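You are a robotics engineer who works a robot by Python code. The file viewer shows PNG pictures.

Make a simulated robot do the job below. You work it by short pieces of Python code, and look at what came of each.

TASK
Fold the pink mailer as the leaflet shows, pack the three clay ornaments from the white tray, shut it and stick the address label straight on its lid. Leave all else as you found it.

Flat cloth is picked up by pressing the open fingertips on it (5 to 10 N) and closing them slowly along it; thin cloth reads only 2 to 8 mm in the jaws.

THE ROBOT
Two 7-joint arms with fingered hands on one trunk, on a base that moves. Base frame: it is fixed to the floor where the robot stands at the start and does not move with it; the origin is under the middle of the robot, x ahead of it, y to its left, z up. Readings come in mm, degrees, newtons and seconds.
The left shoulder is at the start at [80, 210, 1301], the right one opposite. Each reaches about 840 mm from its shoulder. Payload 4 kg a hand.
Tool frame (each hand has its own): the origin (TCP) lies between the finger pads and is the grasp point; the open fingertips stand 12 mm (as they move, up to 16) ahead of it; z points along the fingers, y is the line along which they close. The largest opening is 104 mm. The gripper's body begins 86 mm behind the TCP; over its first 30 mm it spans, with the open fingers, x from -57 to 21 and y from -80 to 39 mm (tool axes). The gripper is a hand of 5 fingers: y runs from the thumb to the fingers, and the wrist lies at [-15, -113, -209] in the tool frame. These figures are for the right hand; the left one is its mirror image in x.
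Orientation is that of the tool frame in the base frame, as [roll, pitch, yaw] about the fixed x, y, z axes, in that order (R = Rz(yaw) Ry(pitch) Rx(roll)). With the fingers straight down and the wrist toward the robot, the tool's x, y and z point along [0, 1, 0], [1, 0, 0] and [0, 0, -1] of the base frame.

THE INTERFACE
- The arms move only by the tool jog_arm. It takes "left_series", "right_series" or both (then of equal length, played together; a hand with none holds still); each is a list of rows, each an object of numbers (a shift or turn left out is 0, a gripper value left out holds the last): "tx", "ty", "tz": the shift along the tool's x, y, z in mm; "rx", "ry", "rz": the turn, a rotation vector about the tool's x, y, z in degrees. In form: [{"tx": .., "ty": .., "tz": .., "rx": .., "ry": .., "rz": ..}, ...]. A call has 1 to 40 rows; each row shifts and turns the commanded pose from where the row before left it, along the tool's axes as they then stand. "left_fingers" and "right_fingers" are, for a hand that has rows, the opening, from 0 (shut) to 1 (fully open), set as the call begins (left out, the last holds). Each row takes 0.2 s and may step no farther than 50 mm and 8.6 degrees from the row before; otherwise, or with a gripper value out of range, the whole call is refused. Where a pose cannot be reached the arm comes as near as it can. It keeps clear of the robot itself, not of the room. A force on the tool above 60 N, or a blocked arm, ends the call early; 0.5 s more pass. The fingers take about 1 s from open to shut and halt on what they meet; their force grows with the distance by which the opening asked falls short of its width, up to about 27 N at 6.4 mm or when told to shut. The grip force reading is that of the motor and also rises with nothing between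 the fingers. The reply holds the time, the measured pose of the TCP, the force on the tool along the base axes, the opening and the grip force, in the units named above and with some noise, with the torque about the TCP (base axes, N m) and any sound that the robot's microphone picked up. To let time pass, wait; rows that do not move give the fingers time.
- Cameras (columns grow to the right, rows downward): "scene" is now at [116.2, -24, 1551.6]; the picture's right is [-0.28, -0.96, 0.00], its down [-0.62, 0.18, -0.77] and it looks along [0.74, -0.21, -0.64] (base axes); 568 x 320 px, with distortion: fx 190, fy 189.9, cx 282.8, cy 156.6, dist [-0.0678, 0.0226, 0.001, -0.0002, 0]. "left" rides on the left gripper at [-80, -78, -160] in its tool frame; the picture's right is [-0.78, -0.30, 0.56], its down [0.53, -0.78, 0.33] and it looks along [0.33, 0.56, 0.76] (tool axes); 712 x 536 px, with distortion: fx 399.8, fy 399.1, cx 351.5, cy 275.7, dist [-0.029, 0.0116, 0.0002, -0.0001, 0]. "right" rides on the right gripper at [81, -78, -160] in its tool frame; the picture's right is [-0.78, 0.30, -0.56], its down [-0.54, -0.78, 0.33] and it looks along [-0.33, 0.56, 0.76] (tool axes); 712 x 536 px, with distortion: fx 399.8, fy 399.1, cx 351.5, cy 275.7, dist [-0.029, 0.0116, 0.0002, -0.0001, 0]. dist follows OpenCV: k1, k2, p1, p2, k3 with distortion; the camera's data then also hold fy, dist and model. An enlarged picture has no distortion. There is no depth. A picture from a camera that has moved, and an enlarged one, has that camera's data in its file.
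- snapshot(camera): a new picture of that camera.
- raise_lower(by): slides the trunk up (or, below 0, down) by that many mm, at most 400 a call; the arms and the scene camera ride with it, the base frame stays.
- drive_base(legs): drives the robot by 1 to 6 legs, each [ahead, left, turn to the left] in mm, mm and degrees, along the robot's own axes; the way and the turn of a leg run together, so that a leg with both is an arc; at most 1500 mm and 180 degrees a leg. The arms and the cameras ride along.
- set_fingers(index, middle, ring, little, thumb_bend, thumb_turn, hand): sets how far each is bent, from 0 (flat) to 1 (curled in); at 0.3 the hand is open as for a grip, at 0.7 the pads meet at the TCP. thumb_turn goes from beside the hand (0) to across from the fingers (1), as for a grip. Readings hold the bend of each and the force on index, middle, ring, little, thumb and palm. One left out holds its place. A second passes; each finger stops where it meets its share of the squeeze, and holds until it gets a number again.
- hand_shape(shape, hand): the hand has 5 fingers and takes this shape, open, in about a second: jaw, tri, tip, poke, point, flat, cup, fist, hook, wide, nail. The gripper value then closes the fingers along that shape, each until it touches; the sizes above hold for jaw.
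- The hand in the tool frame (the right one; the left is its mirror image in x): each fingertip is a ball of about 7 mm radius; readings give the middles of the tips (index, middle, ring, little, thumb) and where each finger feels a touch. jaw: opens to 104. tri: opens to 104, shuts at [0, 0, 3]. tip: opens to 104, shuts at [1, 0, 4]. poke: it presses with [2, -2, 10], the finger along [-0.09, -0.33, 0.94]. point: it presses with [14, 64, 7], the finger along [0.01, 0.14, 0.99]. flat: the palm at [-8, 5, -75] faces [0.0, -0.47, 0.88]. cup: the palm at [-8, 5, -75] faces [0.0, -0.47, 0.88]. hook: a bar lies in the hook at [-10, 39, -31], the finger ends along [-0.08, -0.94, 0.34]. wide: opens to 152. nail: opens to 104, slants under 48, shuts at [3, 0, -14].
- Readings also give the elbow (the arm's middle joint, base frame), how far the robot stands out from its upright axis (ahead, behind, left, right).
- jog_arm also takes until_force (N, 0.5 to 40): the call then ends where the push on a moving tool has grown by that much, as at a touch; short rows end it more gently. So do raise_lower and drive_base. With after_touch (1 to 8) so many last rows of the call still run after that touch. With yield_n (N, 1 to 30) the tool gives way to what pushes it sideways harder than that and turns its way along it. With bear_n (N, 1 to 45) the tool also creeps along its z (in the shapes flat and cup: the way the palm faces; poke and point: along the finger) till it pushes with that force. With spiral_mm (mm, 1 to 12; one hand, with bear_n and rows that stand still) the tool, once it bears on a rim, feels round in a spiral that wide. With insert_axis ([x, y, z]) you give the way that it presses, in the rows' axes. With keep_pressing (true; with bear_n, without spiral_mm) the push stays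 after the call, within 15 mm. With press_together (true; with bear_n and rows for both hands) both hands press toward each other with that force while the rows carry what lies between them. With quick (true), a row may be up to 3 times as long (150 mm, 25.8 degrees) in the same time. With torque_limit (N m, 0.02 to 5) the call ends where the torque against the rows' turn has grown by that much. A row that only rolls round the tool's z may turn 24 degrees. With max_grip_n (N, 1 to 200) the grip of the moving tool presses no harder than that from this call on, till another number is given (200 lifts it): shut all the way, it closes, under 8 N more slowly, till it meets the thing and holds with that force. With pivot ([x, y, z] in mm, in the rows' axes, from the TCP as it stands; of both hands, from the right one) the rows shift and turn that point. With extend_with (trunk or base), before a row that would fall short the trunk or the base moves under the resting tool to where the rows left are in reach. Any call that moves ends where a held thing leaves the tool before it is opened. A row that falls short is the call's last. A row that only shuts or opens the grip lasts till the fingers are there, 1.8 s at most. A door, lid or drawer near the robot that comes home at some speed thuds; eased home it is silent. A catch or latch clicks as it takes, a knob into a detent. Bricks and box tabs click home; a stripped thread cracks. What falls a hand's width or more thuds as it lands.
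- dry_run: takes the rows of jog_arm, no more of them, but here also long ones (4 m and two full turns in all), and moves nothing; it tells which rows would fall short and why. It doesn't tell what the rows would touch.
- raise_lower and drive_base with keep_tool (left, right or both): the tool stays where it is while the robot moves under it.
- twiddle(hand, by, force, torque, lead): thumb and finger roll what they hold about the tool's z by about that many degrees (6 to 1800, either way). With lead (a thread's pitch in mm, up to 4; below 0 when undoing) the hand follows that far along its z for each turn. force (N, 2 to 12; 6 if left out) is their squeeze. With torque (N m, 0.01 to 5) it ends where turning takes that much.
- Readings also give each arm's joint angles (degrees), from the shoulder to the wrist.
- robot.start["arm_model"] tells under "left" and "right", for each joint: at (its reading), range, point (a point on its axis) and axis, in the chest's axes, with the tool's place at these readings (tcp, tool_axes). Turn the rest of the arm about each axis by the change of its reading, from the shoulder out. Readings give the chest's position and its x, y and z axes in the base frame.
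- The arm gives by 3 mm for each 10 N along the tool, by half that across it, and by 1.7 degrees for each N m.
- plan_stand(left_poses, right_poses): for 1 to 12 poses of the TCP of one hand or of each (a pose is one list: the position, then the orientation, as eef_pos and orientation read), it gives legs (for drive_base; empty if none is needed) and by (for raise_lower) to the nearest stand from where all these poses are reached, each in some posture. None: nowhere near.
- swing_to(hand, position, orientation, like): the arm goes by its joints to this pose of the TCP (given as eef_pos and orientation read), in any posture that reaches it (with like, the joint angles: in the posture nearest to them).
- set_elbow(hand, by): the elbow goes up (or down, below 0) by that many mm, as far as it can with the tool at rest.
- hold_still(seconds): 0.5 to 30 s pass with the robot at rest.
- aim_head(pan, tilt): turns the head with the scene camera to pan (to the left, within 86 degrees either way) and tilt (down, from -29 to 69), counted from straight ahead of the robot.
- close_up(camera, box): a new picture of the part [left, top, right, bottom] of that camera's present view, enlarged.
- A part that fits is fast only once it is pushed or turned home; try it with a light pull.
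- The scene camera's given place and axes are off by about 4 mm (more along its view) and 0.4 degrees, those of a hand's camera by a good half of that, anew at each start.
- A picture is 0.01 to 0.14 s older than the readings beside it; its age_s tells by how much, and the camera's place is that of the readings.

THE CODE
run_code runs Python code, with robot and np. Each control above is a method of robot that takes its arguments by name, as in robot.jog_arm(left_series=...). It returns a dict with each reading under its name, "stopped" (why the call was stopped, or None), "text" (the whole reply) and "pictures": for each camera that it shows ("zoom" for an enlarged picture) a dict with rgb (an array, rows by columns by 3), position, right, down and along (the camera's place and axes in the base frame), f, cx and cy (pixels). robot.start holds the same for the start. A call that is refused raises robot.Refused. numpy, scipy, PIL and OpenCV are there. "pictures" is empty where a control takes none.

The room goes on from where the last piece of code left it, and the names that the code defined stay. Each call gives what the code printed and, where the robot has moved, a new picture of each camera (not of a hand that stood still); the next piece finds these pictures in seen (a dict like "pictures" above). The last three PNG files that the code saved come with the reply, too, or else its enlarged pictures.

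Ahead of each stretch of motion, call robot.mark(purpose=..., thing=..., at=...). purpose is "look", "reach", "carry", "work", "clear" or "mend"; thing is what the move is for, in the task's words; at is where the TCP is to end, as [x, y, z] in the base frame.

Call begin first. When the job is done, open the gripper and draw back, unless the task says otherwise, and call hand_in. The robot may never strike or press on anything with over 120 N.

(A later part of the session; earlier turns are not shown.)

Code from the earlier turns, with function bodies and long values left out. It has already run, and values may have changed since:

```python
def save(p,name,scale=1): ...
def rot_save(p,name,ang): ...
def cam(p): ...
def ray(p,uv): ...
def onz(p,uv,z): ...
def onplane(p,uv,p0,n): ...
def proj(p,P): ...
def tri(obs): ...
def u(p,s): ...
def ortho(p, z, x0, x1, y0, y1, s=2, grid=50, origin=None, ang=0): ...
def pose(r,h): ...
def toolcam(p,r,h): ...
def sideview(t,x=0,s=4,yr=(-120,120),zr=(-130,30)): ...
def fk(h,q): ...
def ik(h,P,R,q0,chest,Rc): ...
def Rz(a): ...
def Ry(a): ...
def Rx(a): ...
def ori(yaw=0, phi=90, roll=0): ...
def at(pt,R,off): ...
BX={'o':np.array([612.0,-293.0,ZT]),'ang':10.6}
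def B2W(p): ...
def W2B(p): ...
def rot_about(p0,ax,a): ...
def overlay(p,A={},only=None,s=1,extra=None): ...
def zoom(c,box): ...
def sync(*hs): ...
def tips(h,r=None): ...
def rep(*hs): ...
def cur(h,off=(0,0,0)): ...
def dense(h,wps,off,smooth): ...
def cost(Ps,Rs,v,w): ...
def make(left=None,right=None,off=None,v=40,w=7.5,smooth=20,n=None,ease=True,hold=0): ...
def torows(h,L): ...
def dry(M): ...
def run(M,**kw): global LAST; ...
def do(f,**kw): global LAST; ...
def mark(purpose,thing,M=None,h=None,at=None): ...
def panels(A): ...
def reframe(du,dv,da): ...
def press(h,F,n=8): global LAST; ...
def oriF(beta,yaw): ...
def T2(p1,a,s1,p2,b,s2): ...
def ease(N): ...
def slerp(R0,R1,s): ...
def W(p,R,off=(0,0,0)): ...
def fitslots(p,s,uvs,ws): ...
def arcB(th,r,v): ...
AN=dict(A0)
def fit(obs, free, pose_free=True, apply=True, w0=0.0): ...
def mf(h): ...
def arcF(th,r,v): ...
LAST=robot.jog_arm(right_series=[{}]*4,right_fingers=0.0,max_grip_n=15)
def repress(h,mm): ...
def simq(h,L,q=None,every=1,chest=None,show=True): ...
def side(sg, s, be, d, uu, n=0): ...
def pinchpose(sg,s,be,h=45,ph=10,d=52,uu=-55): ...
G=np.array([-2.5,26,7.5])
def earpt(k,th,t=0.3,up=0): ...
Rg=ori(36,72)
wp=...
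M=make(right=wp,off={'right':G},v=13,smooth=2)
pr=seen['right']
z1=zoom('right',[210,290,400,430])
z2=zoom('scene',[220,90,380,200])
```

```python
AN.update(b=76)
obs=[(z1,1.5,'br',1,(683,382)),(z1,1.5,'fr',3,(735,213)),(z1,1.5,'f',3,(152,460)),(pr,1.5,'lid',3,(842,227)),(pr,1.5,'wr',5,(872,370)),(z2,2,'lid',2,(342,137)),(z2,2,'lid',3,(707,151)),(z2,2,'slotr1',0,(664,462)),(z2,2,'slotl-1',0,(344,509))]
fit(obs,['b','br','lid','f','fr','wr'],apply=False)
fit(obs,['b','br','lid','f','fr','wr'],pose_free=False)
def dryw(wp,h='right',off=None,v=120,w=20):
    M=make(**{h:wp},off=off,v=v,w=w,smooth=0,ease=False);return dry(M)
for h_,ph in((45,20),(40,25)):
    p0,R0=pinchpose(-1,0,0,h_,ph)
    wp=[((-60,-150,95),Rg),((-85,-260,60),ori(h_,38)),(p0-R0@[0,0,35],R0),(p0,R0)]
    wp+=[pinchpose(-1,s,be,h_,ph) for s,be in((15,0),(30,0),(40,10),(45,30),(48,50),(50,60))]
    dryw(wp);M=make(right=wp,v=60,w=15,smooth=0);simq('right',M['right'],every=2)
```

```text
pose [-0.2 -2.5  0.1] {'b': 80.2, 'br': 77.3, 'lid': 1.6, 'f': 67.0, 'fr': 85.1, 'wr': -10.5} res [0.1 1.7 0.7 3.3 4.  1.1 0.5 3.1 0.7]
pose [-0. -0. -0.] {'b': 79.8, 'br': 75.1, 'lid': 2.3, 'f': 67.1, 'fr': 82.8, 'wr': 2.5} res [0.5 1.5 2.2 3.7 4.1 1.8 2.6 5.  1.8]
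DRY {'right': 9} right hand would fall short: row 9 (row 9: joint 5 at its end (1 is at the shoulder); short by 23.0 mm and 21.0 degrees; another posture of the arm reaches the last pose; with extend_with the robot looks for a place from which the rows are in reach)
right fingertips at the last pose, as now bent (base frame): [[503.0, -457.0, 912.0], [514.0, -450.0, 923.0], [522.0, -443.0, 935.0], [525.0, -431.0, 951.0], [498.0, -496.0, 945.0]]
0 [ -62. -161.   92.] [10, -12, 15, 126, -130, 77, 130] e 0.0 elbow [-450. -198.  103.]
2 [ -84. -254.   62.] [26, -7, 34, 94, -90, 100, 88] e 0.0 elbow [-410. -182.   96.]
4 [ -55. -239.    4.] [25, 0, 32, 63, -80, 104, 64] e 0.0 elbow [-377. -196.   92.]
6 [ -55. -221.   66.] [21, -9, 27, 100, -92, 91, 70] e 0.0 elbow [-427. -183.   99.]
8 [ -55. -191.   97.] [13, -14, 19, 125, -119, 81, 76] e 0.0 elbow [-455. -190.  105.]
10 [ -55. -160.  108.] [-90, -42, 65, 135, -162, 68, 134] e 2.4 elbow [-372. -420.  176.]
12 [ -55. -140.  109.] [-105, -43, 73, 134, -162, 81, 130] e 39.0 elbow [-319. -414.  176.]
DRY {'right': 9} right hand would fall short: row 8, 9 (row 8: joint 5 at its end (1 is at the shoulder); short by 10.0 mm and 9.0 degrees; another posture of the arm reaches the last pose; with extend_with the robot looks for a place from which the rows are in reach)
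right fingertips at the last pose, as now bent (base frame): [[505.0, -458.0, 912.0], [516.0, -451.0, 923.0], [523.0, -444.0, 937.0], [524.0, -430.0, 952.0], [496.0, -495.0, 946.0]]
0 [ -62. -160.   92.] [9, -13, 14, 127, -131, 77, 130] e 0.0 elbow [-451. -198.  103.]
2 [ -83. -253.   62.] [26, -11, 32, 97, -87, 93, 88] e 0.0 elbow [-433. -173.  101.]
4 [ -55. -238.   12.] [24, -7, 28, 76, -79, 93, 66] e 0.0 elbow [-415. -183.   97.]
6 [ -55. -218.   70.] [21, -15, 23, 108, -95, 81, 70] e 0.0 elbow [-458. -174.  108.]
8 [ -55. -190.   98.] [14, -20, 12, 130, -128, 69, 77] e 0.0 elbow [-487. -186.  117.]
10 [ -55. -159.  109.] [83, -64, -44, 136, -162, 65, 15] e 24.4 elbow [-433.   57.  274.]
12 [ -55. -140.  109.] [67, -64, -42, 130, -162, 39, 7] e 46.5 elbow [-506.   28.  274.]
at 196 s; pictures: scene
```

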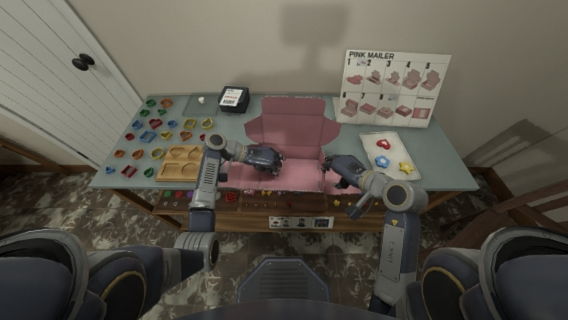

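```python
AN.update(f=67.5,fr=83.5,b=79.5,br=76)
for h_ in(40,48,55):
    p0,R0=pinchpose(-1,0,0,h_,20)
    wp=[((-60,-150,95),Rg),((-85,-260,60),ori(h_,38)),(p0-R0@[0,0,35],R0),(p0,R0)]
    wp+=[pinchpose(-1,s,be,h_,ph) for s,be,ph in((15,0,14),(30,0,8),(45,0,3),(60,0,0),(80,0,0),(72,15,4),(60,32,4),(50,47,3),(44,58,2))]
    dryw(wp,v=70,w=12);M=make(right=wp,v=60,w=15,smooth=0);simq('right',M['right'],every=2)
```

```text
DRY {'right': 13} every row is in reach
right fingertips at the last pose, as now bent (base frame): [[499.0, -463.0, 916.0], [509.0, -458.0, 929.0], [516.0, -454.0, 943.0], [516.0, -448.0, 962.0], [506.0, -511.0, 933.0]]
0 [ -62. -161.   92.] [9, -13, 14, 127, -131, 77, 130] e 0.0 elbow [-451. -198.  104.]
2 [ -84. -256.   61.] [26, -11, 32, 96, -87, 94, 87] e 0.0 elbow [-431. -174.  101.]
4 [ -55. -239.    5.] [25, -4, 29, 65, -74, 99, 62] e 0.0 elbow [-398. -189.   94.]
6 [ -55. -211.   79.] [22, -10, 26, 95, -82, 93, 58] e 0.0 elbow [-430. -182.  100.]
8 [ -55. -154.  119.] [14, -14, 17, 122, -106, 83, 63] e 0.0 elbow [-457. -189.  106.]
10 [ -55. -150.  114.] [5, -14, 7, 134, -142, 78, 71] e 0.0 elbow [-459. -207.  105.]
11 [ -55. -153.  106.] [3, -14, 5, 134, -149, 79, 70] e 0.0 elbow [-458. -211.  105.]
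DRY {'right': 13} every row is in reach
right fingertips at the last pose, as now bent (base frame): [[498.0, -464.0, 916.0], [510.0, -459.0, 927.0], [519.0, -455.0, 940.0], [522.0, -448.0, 959.0], [506.0, -512.0, 933.0]]
0 [ -62. -160.   92.] [10, -12, 15, 126, -131, 78, 130] e 0.0 elbow [-448. -198.  103.]
2 [ -83. -250.   63.] [25, -5, 33, 94, -92, 102, 90] e 0.0 elbow [-403. -185.   95.]
4 [ -57. -241.    2.] [26, 4, 34, 58, -83, 109, 65] e 0.0 elbow [-360. -202.   92.]
6 [ -55. -212.   78.] [21, -4, 29, 93, -87, 101, 66] e 0.0 elbow [-400. -191.   94.]
8 [ -55. -153.  119.] [12, -7, 20, 121, -110, 91, 73] e 0.0 elbow [-421. -197.   97.]
10 [ -55. -150.  114.] [1, -5, 9, 132, -145, 91, 80] e 0.0 elbow [-413. -210.   95.]
11 [ -55. -153.  106.] [-1, -5, 7, 132, -152, 91, 79] e 0.0 elbow [-413. -212.   95.]
DRY {'right': 13} every row is in reach
right fingertips at the last pose, as now bent (base frame): [[497.0, -464.0, 916.0], [510.0, -459.0, 926.0], [521.0, -455.0, 938.0], [526.0, -448.0, 956.0], [506.0, -512.0, 933.0]]
0 [ -62. -159.   92.] [10, -11, 15, 126, -131, 79, 130] e 0.0 elbow [-445. -198.  102.]
2 [ -81. -243.   65.] [25, -1, 33, 94, -95, 106, 92] e 0.0 elbow [-385. -193.   93.]
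4 [ -62. -249.    5.] [62, 9, -7, 53, -81, 112, 66] e 0.0 elbow [-355. -235.   93.]
6 [ -55. -213.   77.] [59, 2, -9, 89, -90, 107, 71] e 0.0 elbow [-377. -204.   92.]
8 [ -55. -153.  119.] [50, -1, -18, 119, -113, 100, 80] e 0.0 elbow [-387. -199.   92.]
10 [ -55. -150.  114.] [39, 3, -30, 129, -146, 99, 88] e 0.0 elbow [-375. -218.   92.]
11 [ -55. -153.  106.] [37, 3, -32, 129, -153, 100, 87] e 0.0 elbow [-375. -219.   92.]
at 196 s; pictures: scene
```

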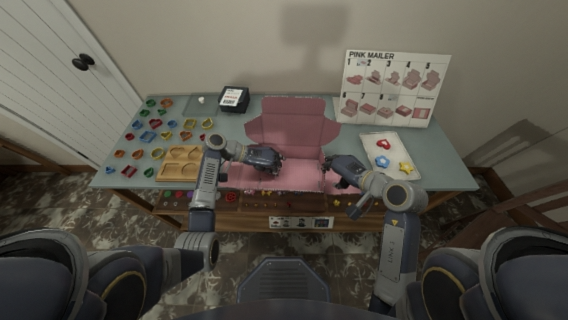

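```python
wp=[(earpt('fr',th,up=up)+[0,-1,0],Rg) for th,up in((67.5,4.5),(75,4.5),(83,4),(91,2.5),(91,2.5),(84,5),(77,6))]+[((-36,-122,90),Rg)]
M=make(right=wp,off={'right':G},v=11,smooth=2)
mark('work','pink mailer: front wall',M);run(M)
h_=42;p0,R0=pinchpose(-1,0,0,h_,18)
wp=[((-72,-175,92),ori(38,62)),((-90,-262,62),ori(h_,36)),(p0-R0@[0,0,42],R0)]
M=make(right=wp,v=36,smooth=25)
mark('reach','pink mailer: right side panel',M);run(M);rep('left')
```

```text
t 198.7 stopped None ["right joints allow a turn about the tool's z of: [20.0, -60.0]"]
  right tcp [ -60.  -135.1   88.9] err [-0.7  0.7 -0.2] 0.3 F [ 1.1  0.1 -0.4] w 38.1 ff [0.1, 0.0, 0.0, 0.1, 0.0, 0.0] q [6, -12, 9, 128, -141, 75, 139]
    idx [ -43.4 -115.3   92. ] mid [ -33.  -129.    93.3] thumb [ -79.1 -149.3   78.2]
t 201.0 stopped None ["right joints allow a turn about the tool's z of: [50.0, 0.0]"]
  right tcp [ -84.7 -266.3   13. ] err [-0.  -0.2 -1. ] 0.3 F [-1.1 -0.8 -0.6] w 38.1 ff [0.1, 0.0, 0.0, 0.0, 0.0, 0.0] q [23, -1, 42, 64, -78, 110, 67]
    idx [ -79.8 -253.3   35.2] mid [ -69.  -266.7   36.2] thumb [ -88.5 -270.1  -12.5]
t 201.0 stopped None ["right joints allow a turn about the tool's z of: [50.0, 0.0]"]
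  left tcp [-5.9 53.1  8.4] err [0.2 0.1 6.7] 0.6 F [ 1.   0.3 16.4] w 0.2 ff [0.1, 26.4, 0.0, 0.0, 0.0, 0.0] q [2, 22, -2, 74, 61, -94, -87]
    idx [-13.   47.6   5.3] mid [ 5.1 53.4  7.7] thumb [-4.3 50.1 11.1]
at 201 s; pictures: scene, right
```

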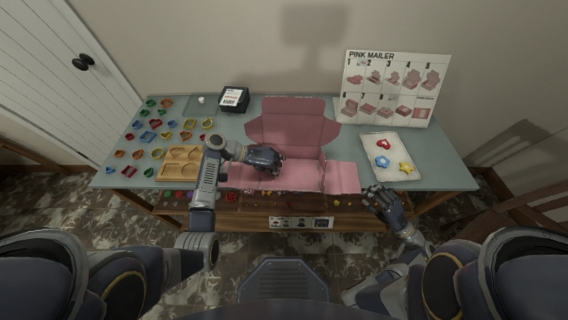

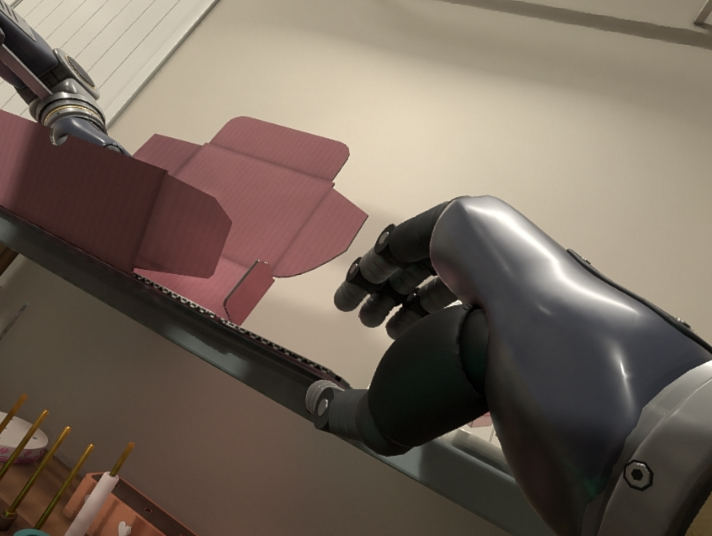

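```python
pr=seen['right'];z1=zoom('right',[110,140,400,430]);save(overlay(z1,{**AN,'f':78},s=1.5),'a.png')
z2=zoom('scene',[290,140,400,215]);save(overlay(z2,{**AN,'f':78},s=2,extra=[[(-35,-200,0),(-35,-300,0)]]),'b.png');save(z2,'c.png',2)
```

```text
at 201 s; pictures: a.png, b.png, c.png
```

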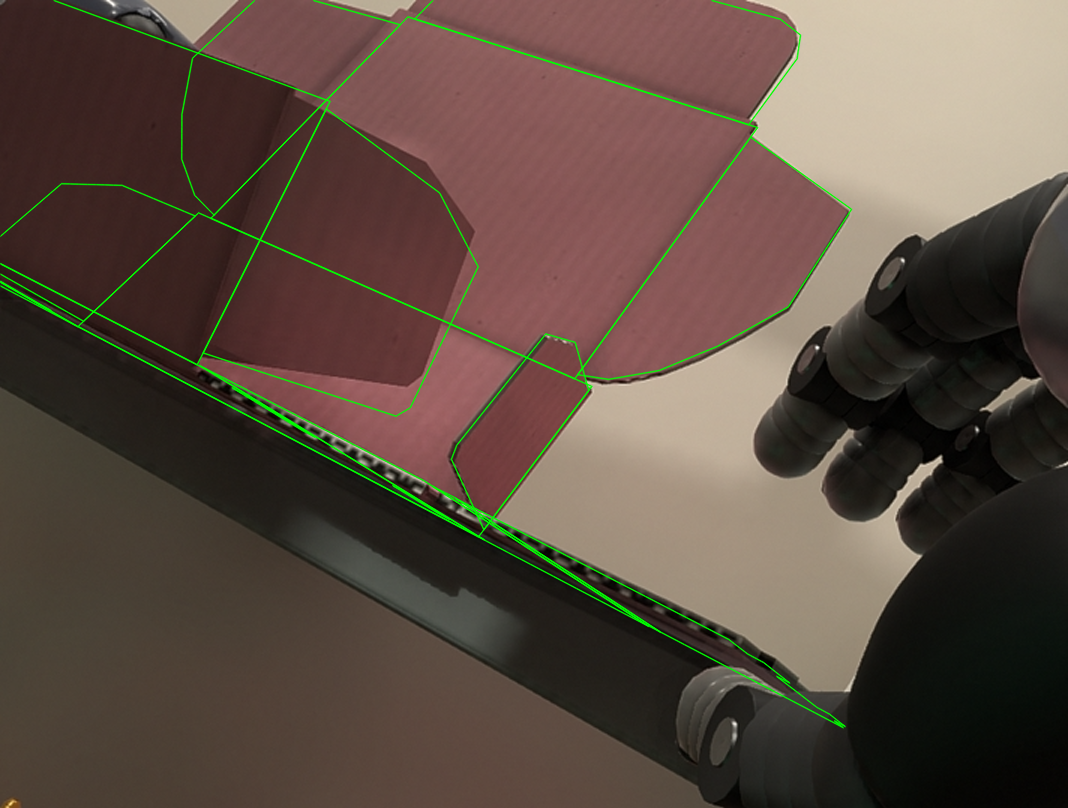

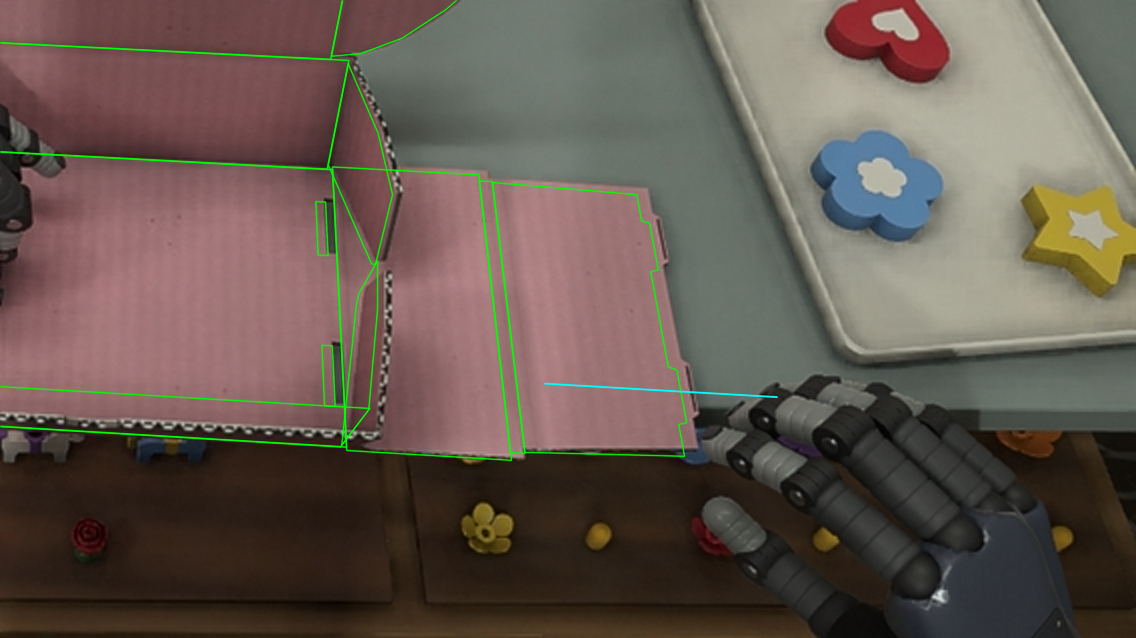

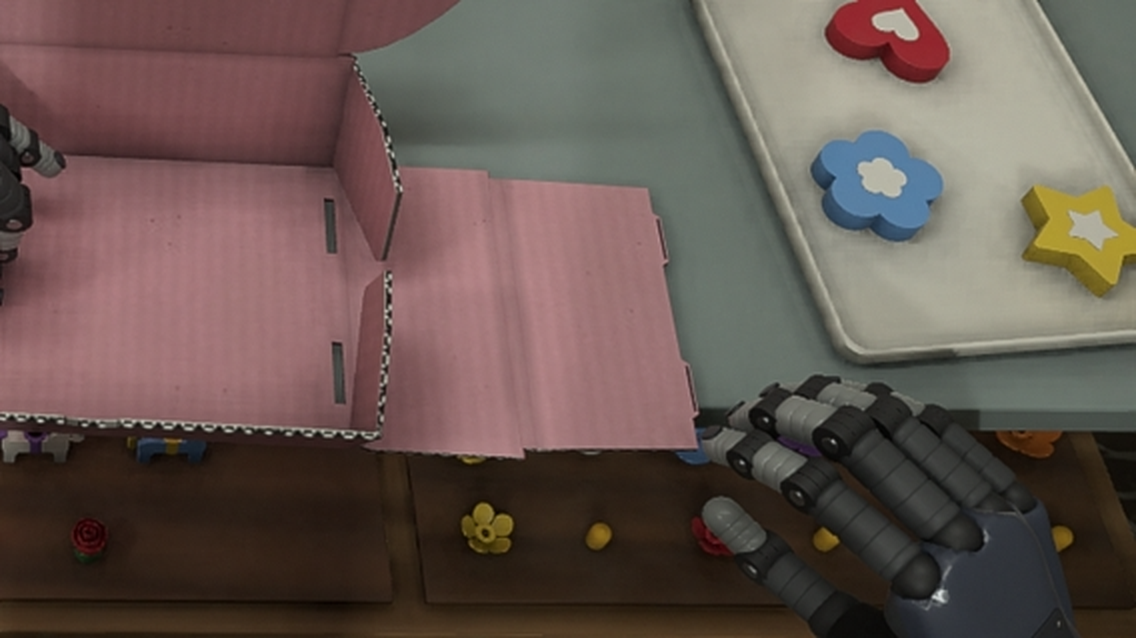

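```python
AN.update(f=69);reframe(0,-2,0)
h_=42;UU=-58.5
p0,R0=pinchpose(-1,0,0,h_,18,uu=UU);p0=p0+[0,0,0.5]
M=make(right=[(p0,R0)],v=14)
mark('reach','pink mailer: right side panel',M);run(M)
run(make(right=[(p0,R0)],n=1),right_fingers=0.0)
```

```text
t 202.2 stopped None ["right joints allow a turn about the tool's z of: [100.0, -20.0]"]
  right tcp [ -58.6 -238.9    0.7] err [-0.1  0.4 -0.8] 0.4 F [ 0.1 -0.1  0. ] w 38.1 ff [0.0, 0.0, 0.0, 0.0, 0.1, 0.0] q [20, -1, 37, 61, -75, 104, 62]
    idx [ -53.7 -225.9   22.8] mid [ -42.8 -239.3   23.9] thumb [ -62.4 -242.8  -24.8]
t 204.5 stopped None ["right joints allow a turn about the tool's z of: [100.0, -20.0]"]
  right tcp [ -57.5 -240.1    2.3] err [ 1.  -0.7  0.8] 0.3 F [2.  0.1 0.4] w 0.5 ff [10.8, 8.8, 4.0, 0.1, 23.7, 0.0] q [20, -2, 37, 61, -75, 104, 62]
    idx [ -57.1 -235.5    5.4] mid [ -47.  -243.9    6. ] thumb [ -58.1 -240.1   -6. ]
at 205 s; pictures: scene, right
```

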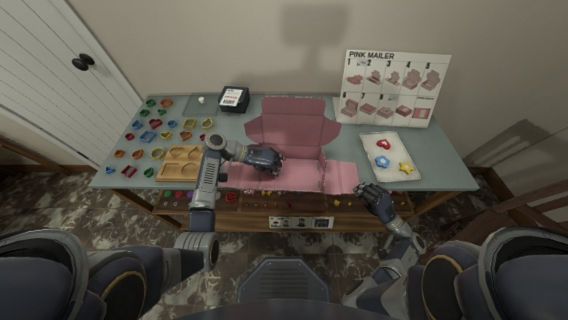

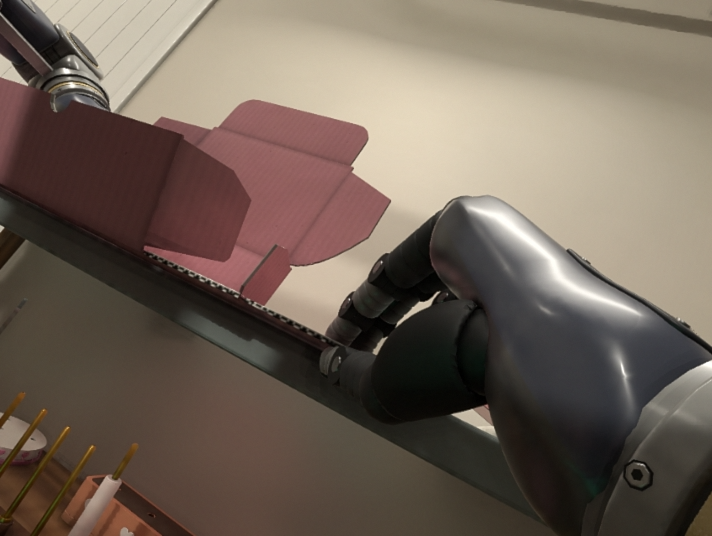

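```python
def pp(s,be,ph): 
    p,R=pinchpose(-1,s,be,h_,ph,uu=UU);return p,R
wp=[pp(*a) for a in((8,0,17),(18,2,15),(30,6,13),(45,11,11),(60,15,9),(78,17,7))]
wp2=[pp(*a) for a in((66,32,6),(54,46,5),(43,58,5))]
dryw(wp+wp2,v=50,w=12)
M=make(right=wp,v=15,w=6.5,smooth=8)
mark('work','pink mailer: right side wall',M);run(M);rep('left')
```

```text
DRY {'right': 9} every row is in reach
right fingertips at the last pose, as now bent (base frame): [[499.0, -488.0, 923.0], [508.0, -484.0, 932.0], [516.0, -480.0, 947.0], [517.0, -476.0, 966.0], [500.0, -498.0, 929.0]]
t 208.1 stopped None ["right joints allow a turn about the tool's z of: [60.0, -40.0]"]
  right tcp [ -58.9 -121.6  126. ] err [-0.4  0.7 -0.5] 0.2 F [-1.7 -1.9 -5.6] w 0.0 ff [12.9, 9.0, 2.3, 0.0, 25.3, 0.1] q [-8, -11, 6, 137, -157, 79, 86]
    idx [ -59.  -118.3  121.6] mid [ -48.6 -118.6  133.7] thumb [ -58.2 -129.2  125.4]
t 208.1 stopped None ["right joints allow a turn about the tool's z of: [60.0, -40.0]"]
  left tcp [-5.5 55.1  9.8] err [0.6 0.1 8.1] 0.6 F [ 0.4 -0.1 18. ] w 0.2 ff [0.0, 25.5, 0.0, 0.0, 0.0, 0.1] q [2, 22, -2, 74, 61, -94, -87]
    idx [-12.6  49.6   6.7] mid [ 5.5 55.4  9.1] thumb [-3.9 52.2 12.5]
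at 208 s; pictures: scene, right
```

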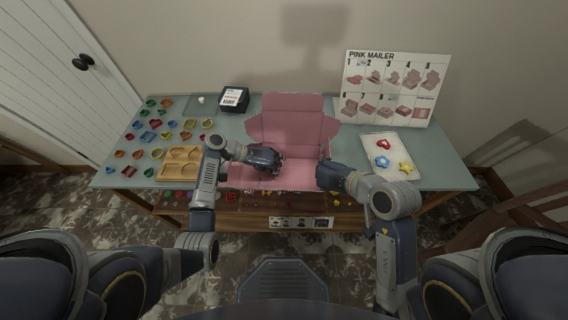

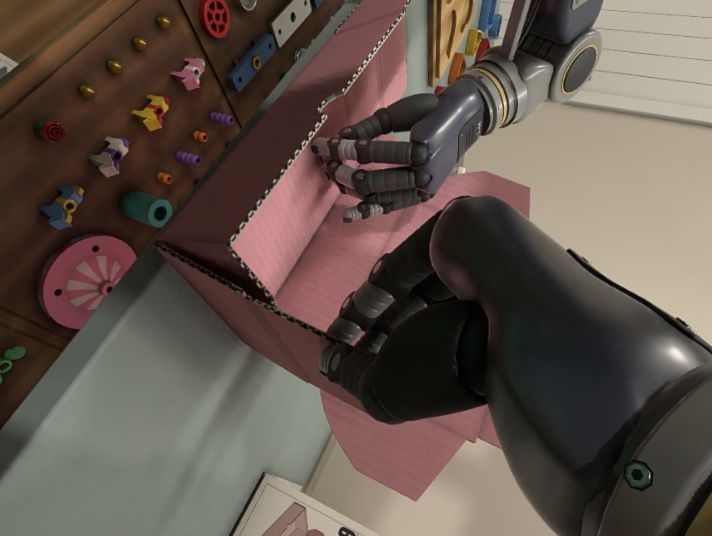

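```python
pr=seen['right'];z1=zoom('right',[140,180,400,420]);A={**AN,'sr':78,'s1r':8,'s2r':9};save(overlay(z1,A,s=1.5),'a.png')
z2=zoom('scene',[220,90,380,200]);save(overlay(z2,A,s=2),'b.png')
pl=robot.snapshot(camera='left')['pictures']['left'];save(overlay(pl,A,s=1.5),'c.png')
```

```text
at 208 s; pictures: a.png, b.png, c.png
```

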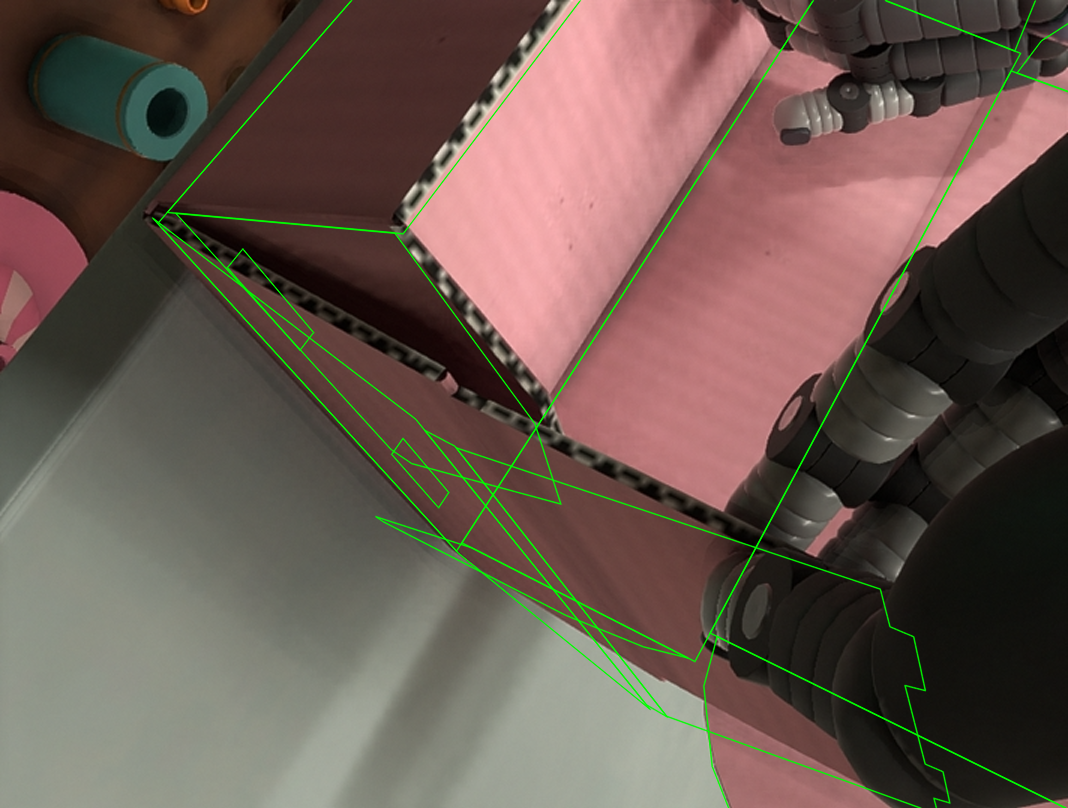

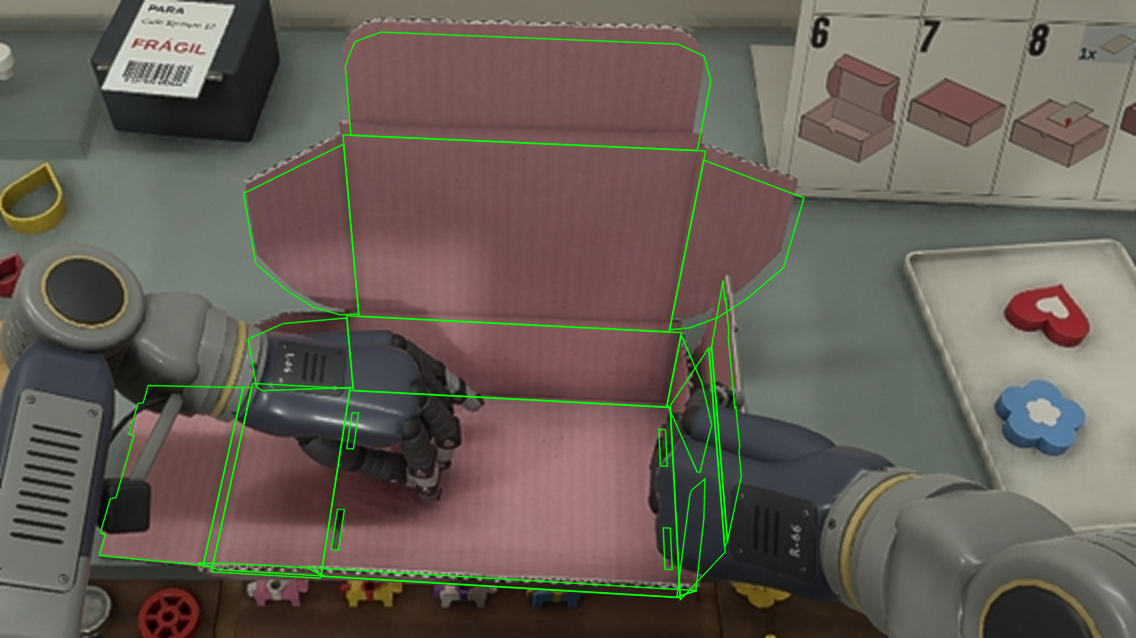

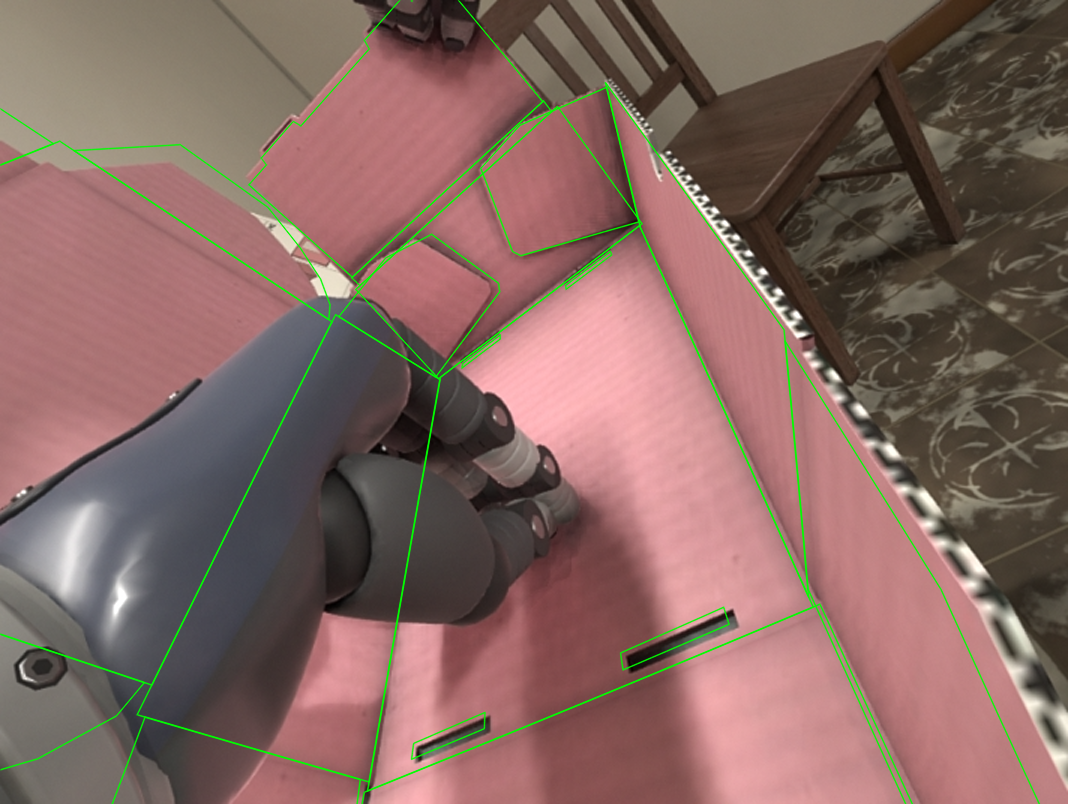

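```python
def pp(s,be,ph): return pinchpose(-1,s,be,h_,ph,uu=UU,d=48.5)
wp2=[pp(*a) for a in((74,21,7),(65,33,6),(53,47,5),(41,60,5))]
print(np.round([w[0] for w in wp2]));dryw(wp2,v=20,w=12)
M=make(right=wp2,v=7,w=6.5,smooth=4)
mark('work','pink mailer: right inner panel',M);run(M);rep('left')
```

```text
[[ -58. -128.  122.]
 [ -58. -135.  118.]
 [ -58. -147.  110.]
 [ -58. -157.  100.]]
DRY {'right': 3} every row is in reach
right fingertips at the last pose, as now bent (base frame): [[498.0, -489.0, 917.0], [509.0, -487.0, 930.0], [517.0, -485.0, 943.0], [518.0, -479.0, 961.0], [500.0, -501.0, 923.0]]
t 210.3 stopped None ["right joints allow a turn about the tool's z of: [120.0, -20.0]"]
  right tcp [ -59.1 -156.6  103.3] err [-0.6  0.4  3.6] 0.2 F [-2.3 -2.2  3.9] w 0.0 ff [8.3, 7.7, 4.1, 0.0, 23.2, 0.0] q [-5, -15, 11, 135, -151, 78, 75]
    idx [ -60.  -151.6   95.3] mid [ -48.3 -151.7  108.8] thumb [ -58.3 -163.5  104.2]
t 210.3 stopped None ["right joints allow a turn about the tool's z of: [120.0, -20.0]"]
  left tcp [-6.4 54.1  8.8] err [-0.3 -0.9  7.1] 0.6 F [ 1.5  1.  15.9] w 0.2 ff [0.1, 25.6, 0.1, 0.0, 0.0, 0.0] q [2, 22, -2, 74, 61, -94, -87]
    idx [-13.5  48.6   5.7] mid [ 4.6 54.5  8.1] thumb [-4.9 51.2 11.5]
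at 210 s; pictures: scene, right
```

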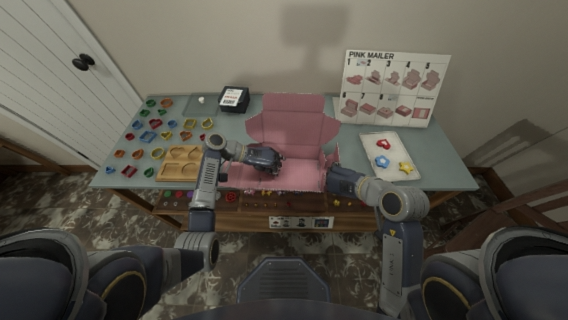

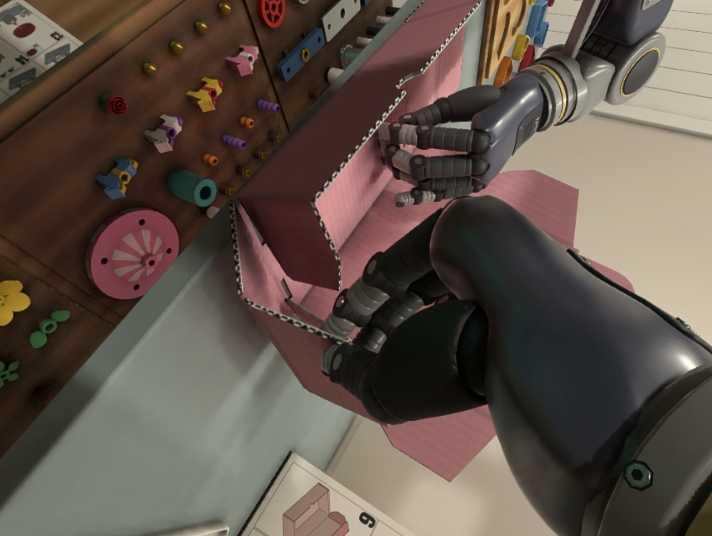

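```python
pr=seen['right'];z1=zoom('right',[200,180,400,400]);A={**AN,'sr':45,'s1r':25,'s2r':25};save(overlay(z1,A,s=1.5),'a.png')
z2=zoom('scene',[220,90,380,200]);save(overlay(z2,A,s=2),'b.png')
pl=robot.snapshot(camera='left')['pictures']['left'];save(overlay(pl,A,s=1.5),'c.png')
```

```text
at 210 s; pictures: a.png, b.png, c.png
```

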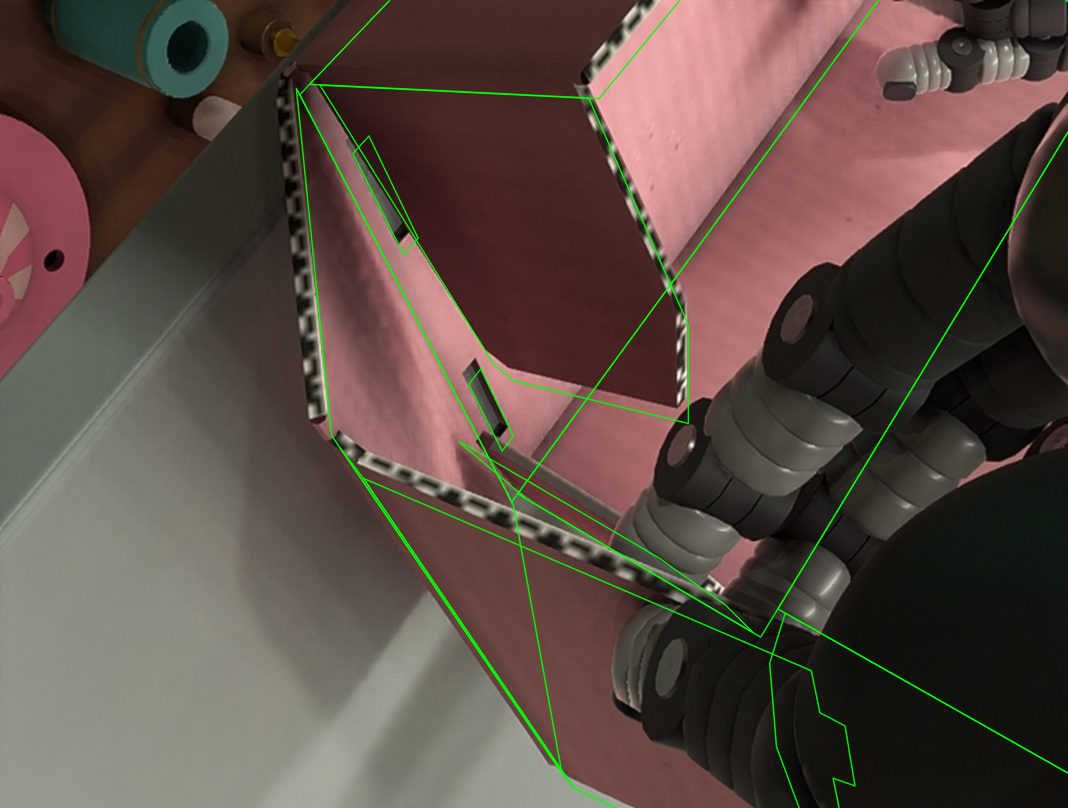

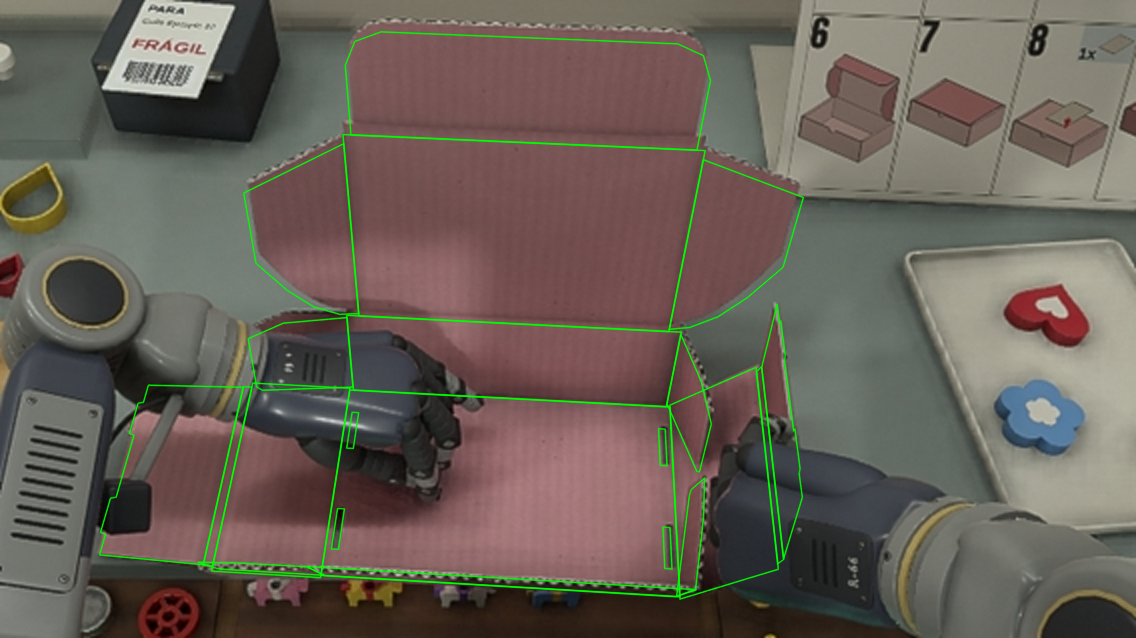

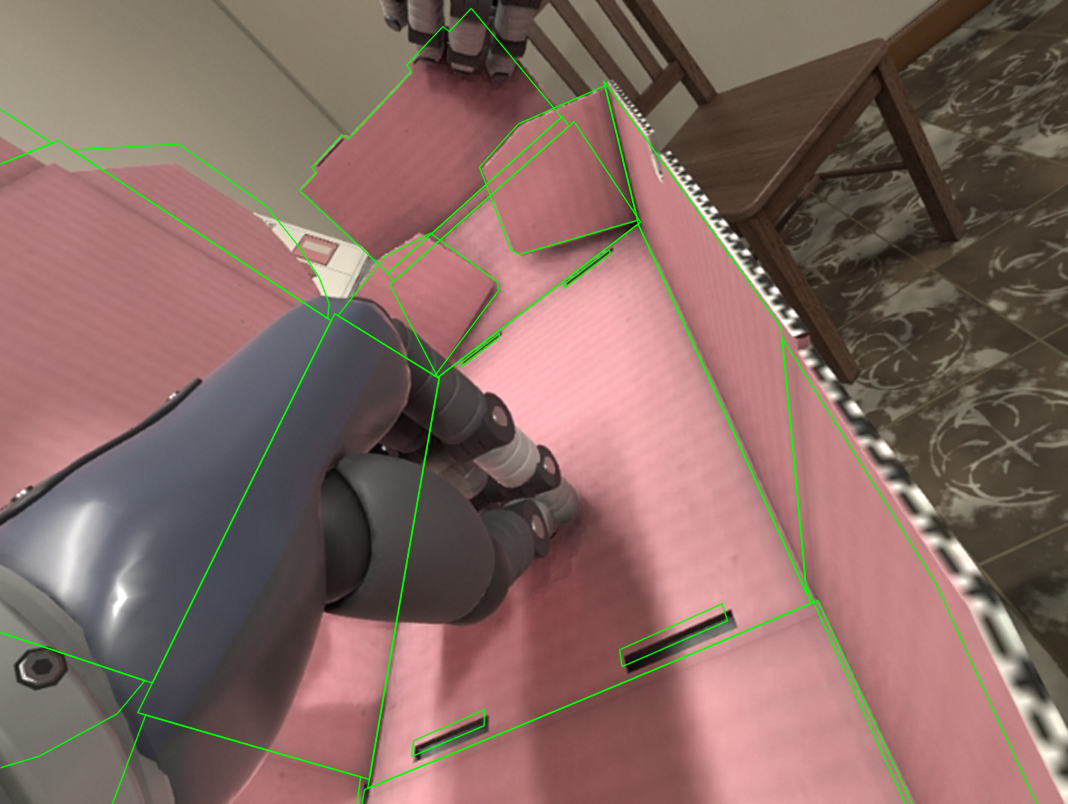

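```python
def pp2(s,be,a3h,h=42): return side(-1,s,be,51,UU),Rx(-a3h)@ori(h,5)
for name,seq in dict(
 a=[(38,70,108,42),(30,88,116,42),(22,105,122,42)],
 b=[(40,70,110,48),(35,88,123,55),(30,105,135,62)],
 c=[(40,70,110,36),(35,88,123,28),(30,105,135,20)],
 d=[(34,70,104,42),(20,88,108,42),(8,105,113,42)]).items():
    wp=[pp2(*a) for a in seq];print(name,np.round([w[0] for w in wp]).tolist());dryw(wp,v=12,w=5)
    simq('right',make(right=wp,v=20,w=8,smooth=0,ease=False)['right'])
```

```text
a [[-58.0, -153.0, 98.0], [-58.0, -150.0, 86.0], [-58.0, -147.0, 73.0]]
DRY {'right': 5} right hand would fall short: row 4, 5 (row 4: joint 1, 5 at its end (1 is at the shoulder); short by 8.0 mm and 4.0 degrees; another posture of the arm reaches the last pose; with extend_with the robot looks for a place from which the rows are in reach)
right fingertips at the last pose, as now bent (base frame): [[497.0, -482.0, 888.0], [507.0, -475.0, 901.0], [516.0, -468.0, 912.0], [515.0, -456.0, 928.0], [500.0, -489.0, 900.0]]
0 [ -58. -153.   98.] [-42, -17, 34, 134, -162, 75, 88] e 0.3 elbow [-448. -277.  112.]
1 [ -59. -150.   88.] [-105, -56, 63, 132, -162, 67, 138] e 7.8 elbow [-303. -455.  232.]
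2 [ -58. -147.   73.] [-105, -49, 65, 130, -162, 73, 128] e 20.4 elbow [-310. -435.  203.]
b [[-58.0, -149.0, 99.0], [-58.0, -142.0, 89.0], [-58.0, -137.0, 78.0]]
DRY {'right': 8} right hand would fall short: row 5, 6, 7, 8 (row 5: joint 1, 5 at its end (1 is at the shoulder); short by 4.0 mm and 5.0 degrees; another posture of the arm reaches the last pose; with extend_with the robot looks for a place from which the rows are in reach)
right fingertips at the last pose, as now bent (base frame): [[494.0, -474.0, 892.0], [508.0, -467.0, 900.0], [521.0, -459.0, 907.0], [526.0, -445.0, 919.0], [498.0, -479.0, 905.0]]
0 [ -58. -151.   99.] [-53, -13, 46, 133, -162, 83, 91] e 0.2 elbow [-423. -269.  104.]
1 [ -58. -147.   96.] [-104, -31, 77, 131, -162, 87, 118] e 0.0 elbow [-337. -367.  139.]
2 [ -58. -143.   91.] [-105, -31, 77, 130, -162, 90, 116] e 20.5 elbow [-335. -364.  137.]
3 [ -59. -140.   84.] [-105, -31, 77, 129, -162, 91, 116] e 42.2 elbow [-334. -366.  139.]
4 [ -58. -137.   78.] [-105, -32, 76, 127, -162, 93, 115] e 63.9 elbow [-333. -369.  141.]
c [[-58.0, -149.0, 99.0], [-58.0, -142.0, 89.0], [-58.0, -137.0, 78.0]]
DRY {'right': 9} right hand would fall short: row 3, 4, 5, 6, 7, 8, 9 (row 3: joint 5 at its end (1 is at the shoulder); short by 4.0 mm and 3.0 degrees; another posture of the arm reaches the last pose; with extend_with the robot looks for a place from which the rows are in reach)
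right fingertips at the last pose, as now bent (base frame): [[499.0, -474.0, 892.0], [503.0, -462.0, 905.0], [505.0, -451.0, 917.0], [496.0, -438.0, 929.0], [498.0, -478.0, 906.0]]
0 [ -58. -152.   99.] [-8, -18, 7, 135, -160, 71, 75] e 0.0 elbow [-478. -230.  115.]
1 [ -58. -148.   98.] [3, -22, -4, 135, -162, 66, 65] e 8.6 elbow [-497. -212.  122.]
2 [ -58. -145.   93.] [71, -53, -41, 133, -162, 65, 6] e 13.0 elbow [-475.   16.  227.]
3 [ -58. -142.   89.] [77, -64, -41, 132, -162, 59, -13] e 8.3 elbow [-458.   51.  276.]
4 [ -58. -139.   83.] [73, -64, -40, 130, -162, 53, -17] e 3.1 elbow [-476.   45.  276.]
5 [ -58. -137.   78.] [69, -63, -39, 128, -160, 46, -22] e 0.0 elbow [-495.   34.  272.]
d [[-58.0, -159.0, 95.0], [-58.0, -164.0, 79.0], [-58.0, -164.0, 63.0]]
DRY {'right': 4} right hand would fall short: row 4 (row 4: joint 5 at its end (1 is at the shoulder); short by 9.0 mm and 3.0 degrees; another posture of the arm reaches the last pose; with extend_with the robot looks for a place from which the rows are in reach)
right fingertips at the last pose, as now bent (base frame): [[499.0, -497.0, 877.0], [510.0, -492.0, 891.0], [518.0, -487.0, 903.0], [518.0, -478.0, 921.0], [502.0, -506.0, 888.0]]
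0 [ -58. -161.   89.] [-7, -16, 9, 133, -157, 75, 75] e 0.0 elbow [-468. -225.  111.]
1 [ -58. -164.   76.] [-8, -17, 8, 132, -162, 72, 75] e 0.0 elbow [-474. -229.  113.]
2 [ -58. -164.   63.] [-67, -32, 49, 130, -162, 64, 101] e 7.3 elbow [-436. -364.  145.]
at 210 s; pictures: scene
```

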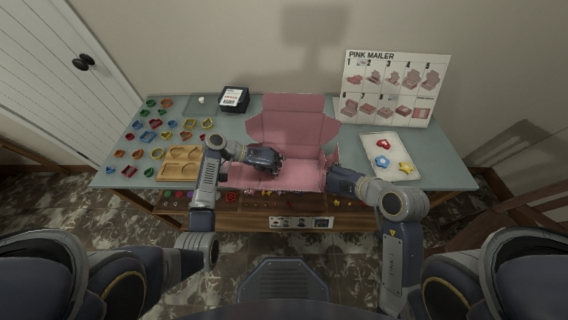

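```python
wp=[pp2(*a) for a in[(34,68,102,42),(24,84,103,42),(16,96,104,42)]]
M=make(right=wp,v=9,w=5,smooth=3,hold=2);dry(M)
mark('work','pink mailer: right inner panel',M);run(M);rep('left');print(np.array(LAST['right_mean force'])@Rz(BX['ang']),np.array(LAST['right_ft_torque'])@Rz(BX['ang']))
z1=zoom('right',[200,180,400,400]);A={**AN,'sr':16,'s1r':48,'s2r':48};save(overlay(z1,A,s=1.5),'a.png')
```

```text
DRY {'right': 7} every row is in reach
right fingertips at the last pose, as now bent (base frame): [[498.0, -494.0, 887.0], [509.0, -491.0, 902.0], [518.0, -488.0, 915.0], [518.0, -482.0, 934.0], [501.0, -505.0, 897.0]]
t 212.0 stopped None ["right joints allow a turn about the tool's z of: [340.0, -20.0]"]
  right tcp [ -59.7 -164.5   75.2] err [-1.2 -2.3  2.4] 0.5 F [-4.1 -3.7  3.4] w 0.0 ff [9.7, 7.0, 5.5, 0.0, 26.6, 0.0] q [-6, -19, 10, 132, -155, 71, 72]
    idx [ -59.8 -161.8   69.8] mid [ -50.3 -159.3   80.6] thumb [ -57.8 -171.8   77. ]
t 212.0 stopped None ["right joints allow a turn about the tool's z of: [340.0, -20.0]"]
  left tcp [-6.4 54.1  8.8] err [-0.3 -0.9  7.1] 0.6 F [ 1.3  0.5 15.5] w 0.2 ff [0.1, 25.6, 0.0, 0.0, 0.0, 0.1] q [2, 22, -2, 74, 61, -94, -87]
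    idx [-13.5  48.6   5.7] mid [ 4.6 54.5  8.1] thumb [-4.9 51.2 11.5]
[-2.9 -3.5  3.3] [-0.2 -0.   0.1]
at 212 s; pictures: scene, right, a.png
```

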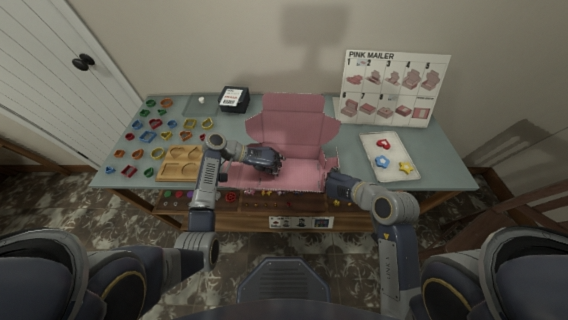

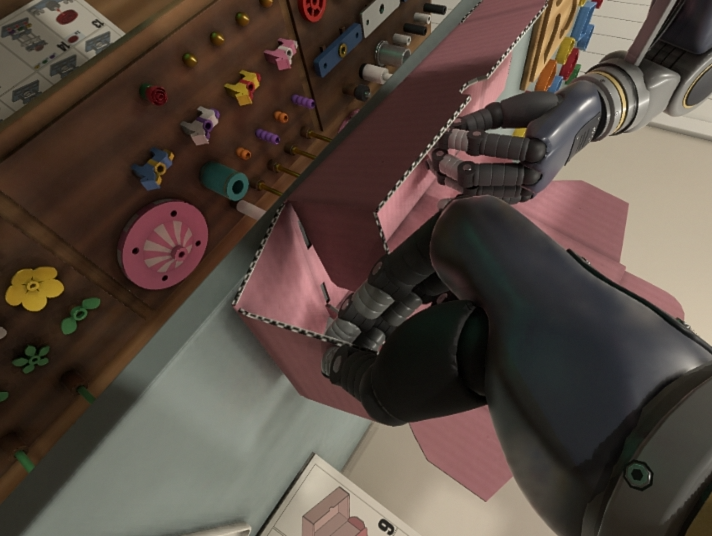

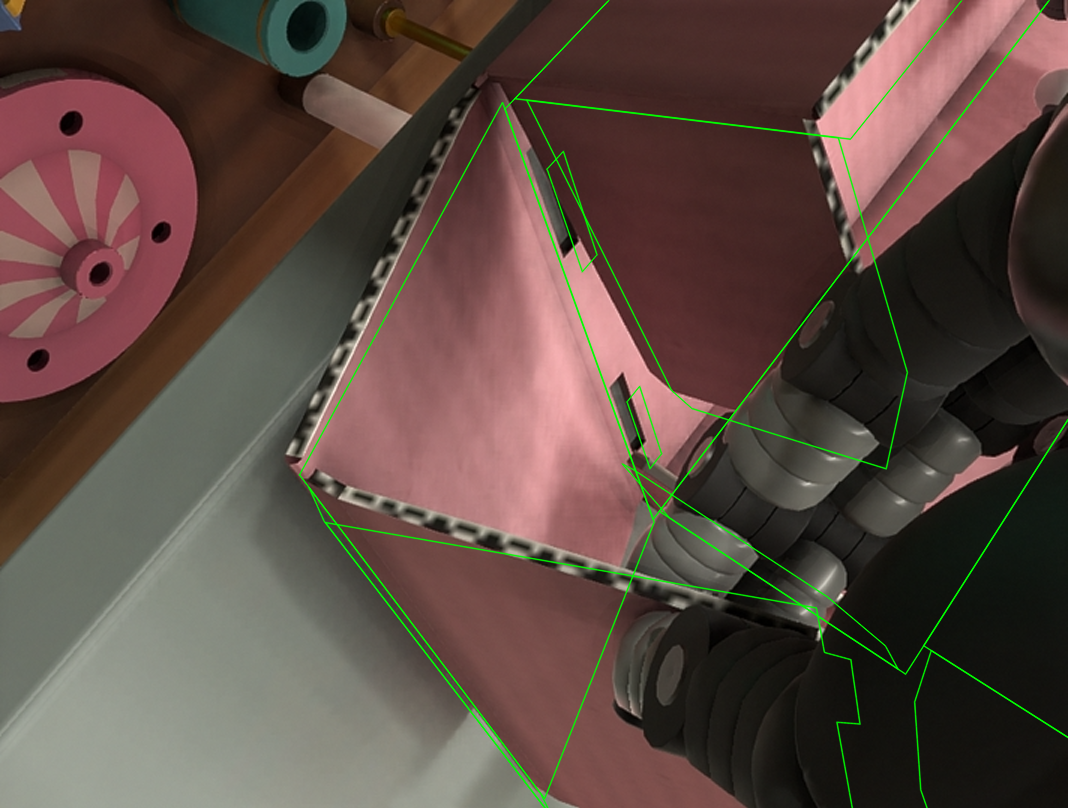

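```python
print(LAST['right_ft_torque'],LAST['right_mean force'])
pl=robot.snapshot(camera='left')['pictures']['left'];zl=zoom('left',[150,20,470,260]);save(zl,'a.png',1.5)
z2=zoom('scene',[280,110,380,200]);save(z2,'b.png',2)
A={**AN,'sr':20,'s1r':42,'s2r':42};save(overlay(zl,A,s=1.5),'c.png')
```

```text
[-0.17, -0.03, 0.14] [-2.47, -3.85, 3.28]
at 212 s; pictures: a.png, b.png, c.png
```

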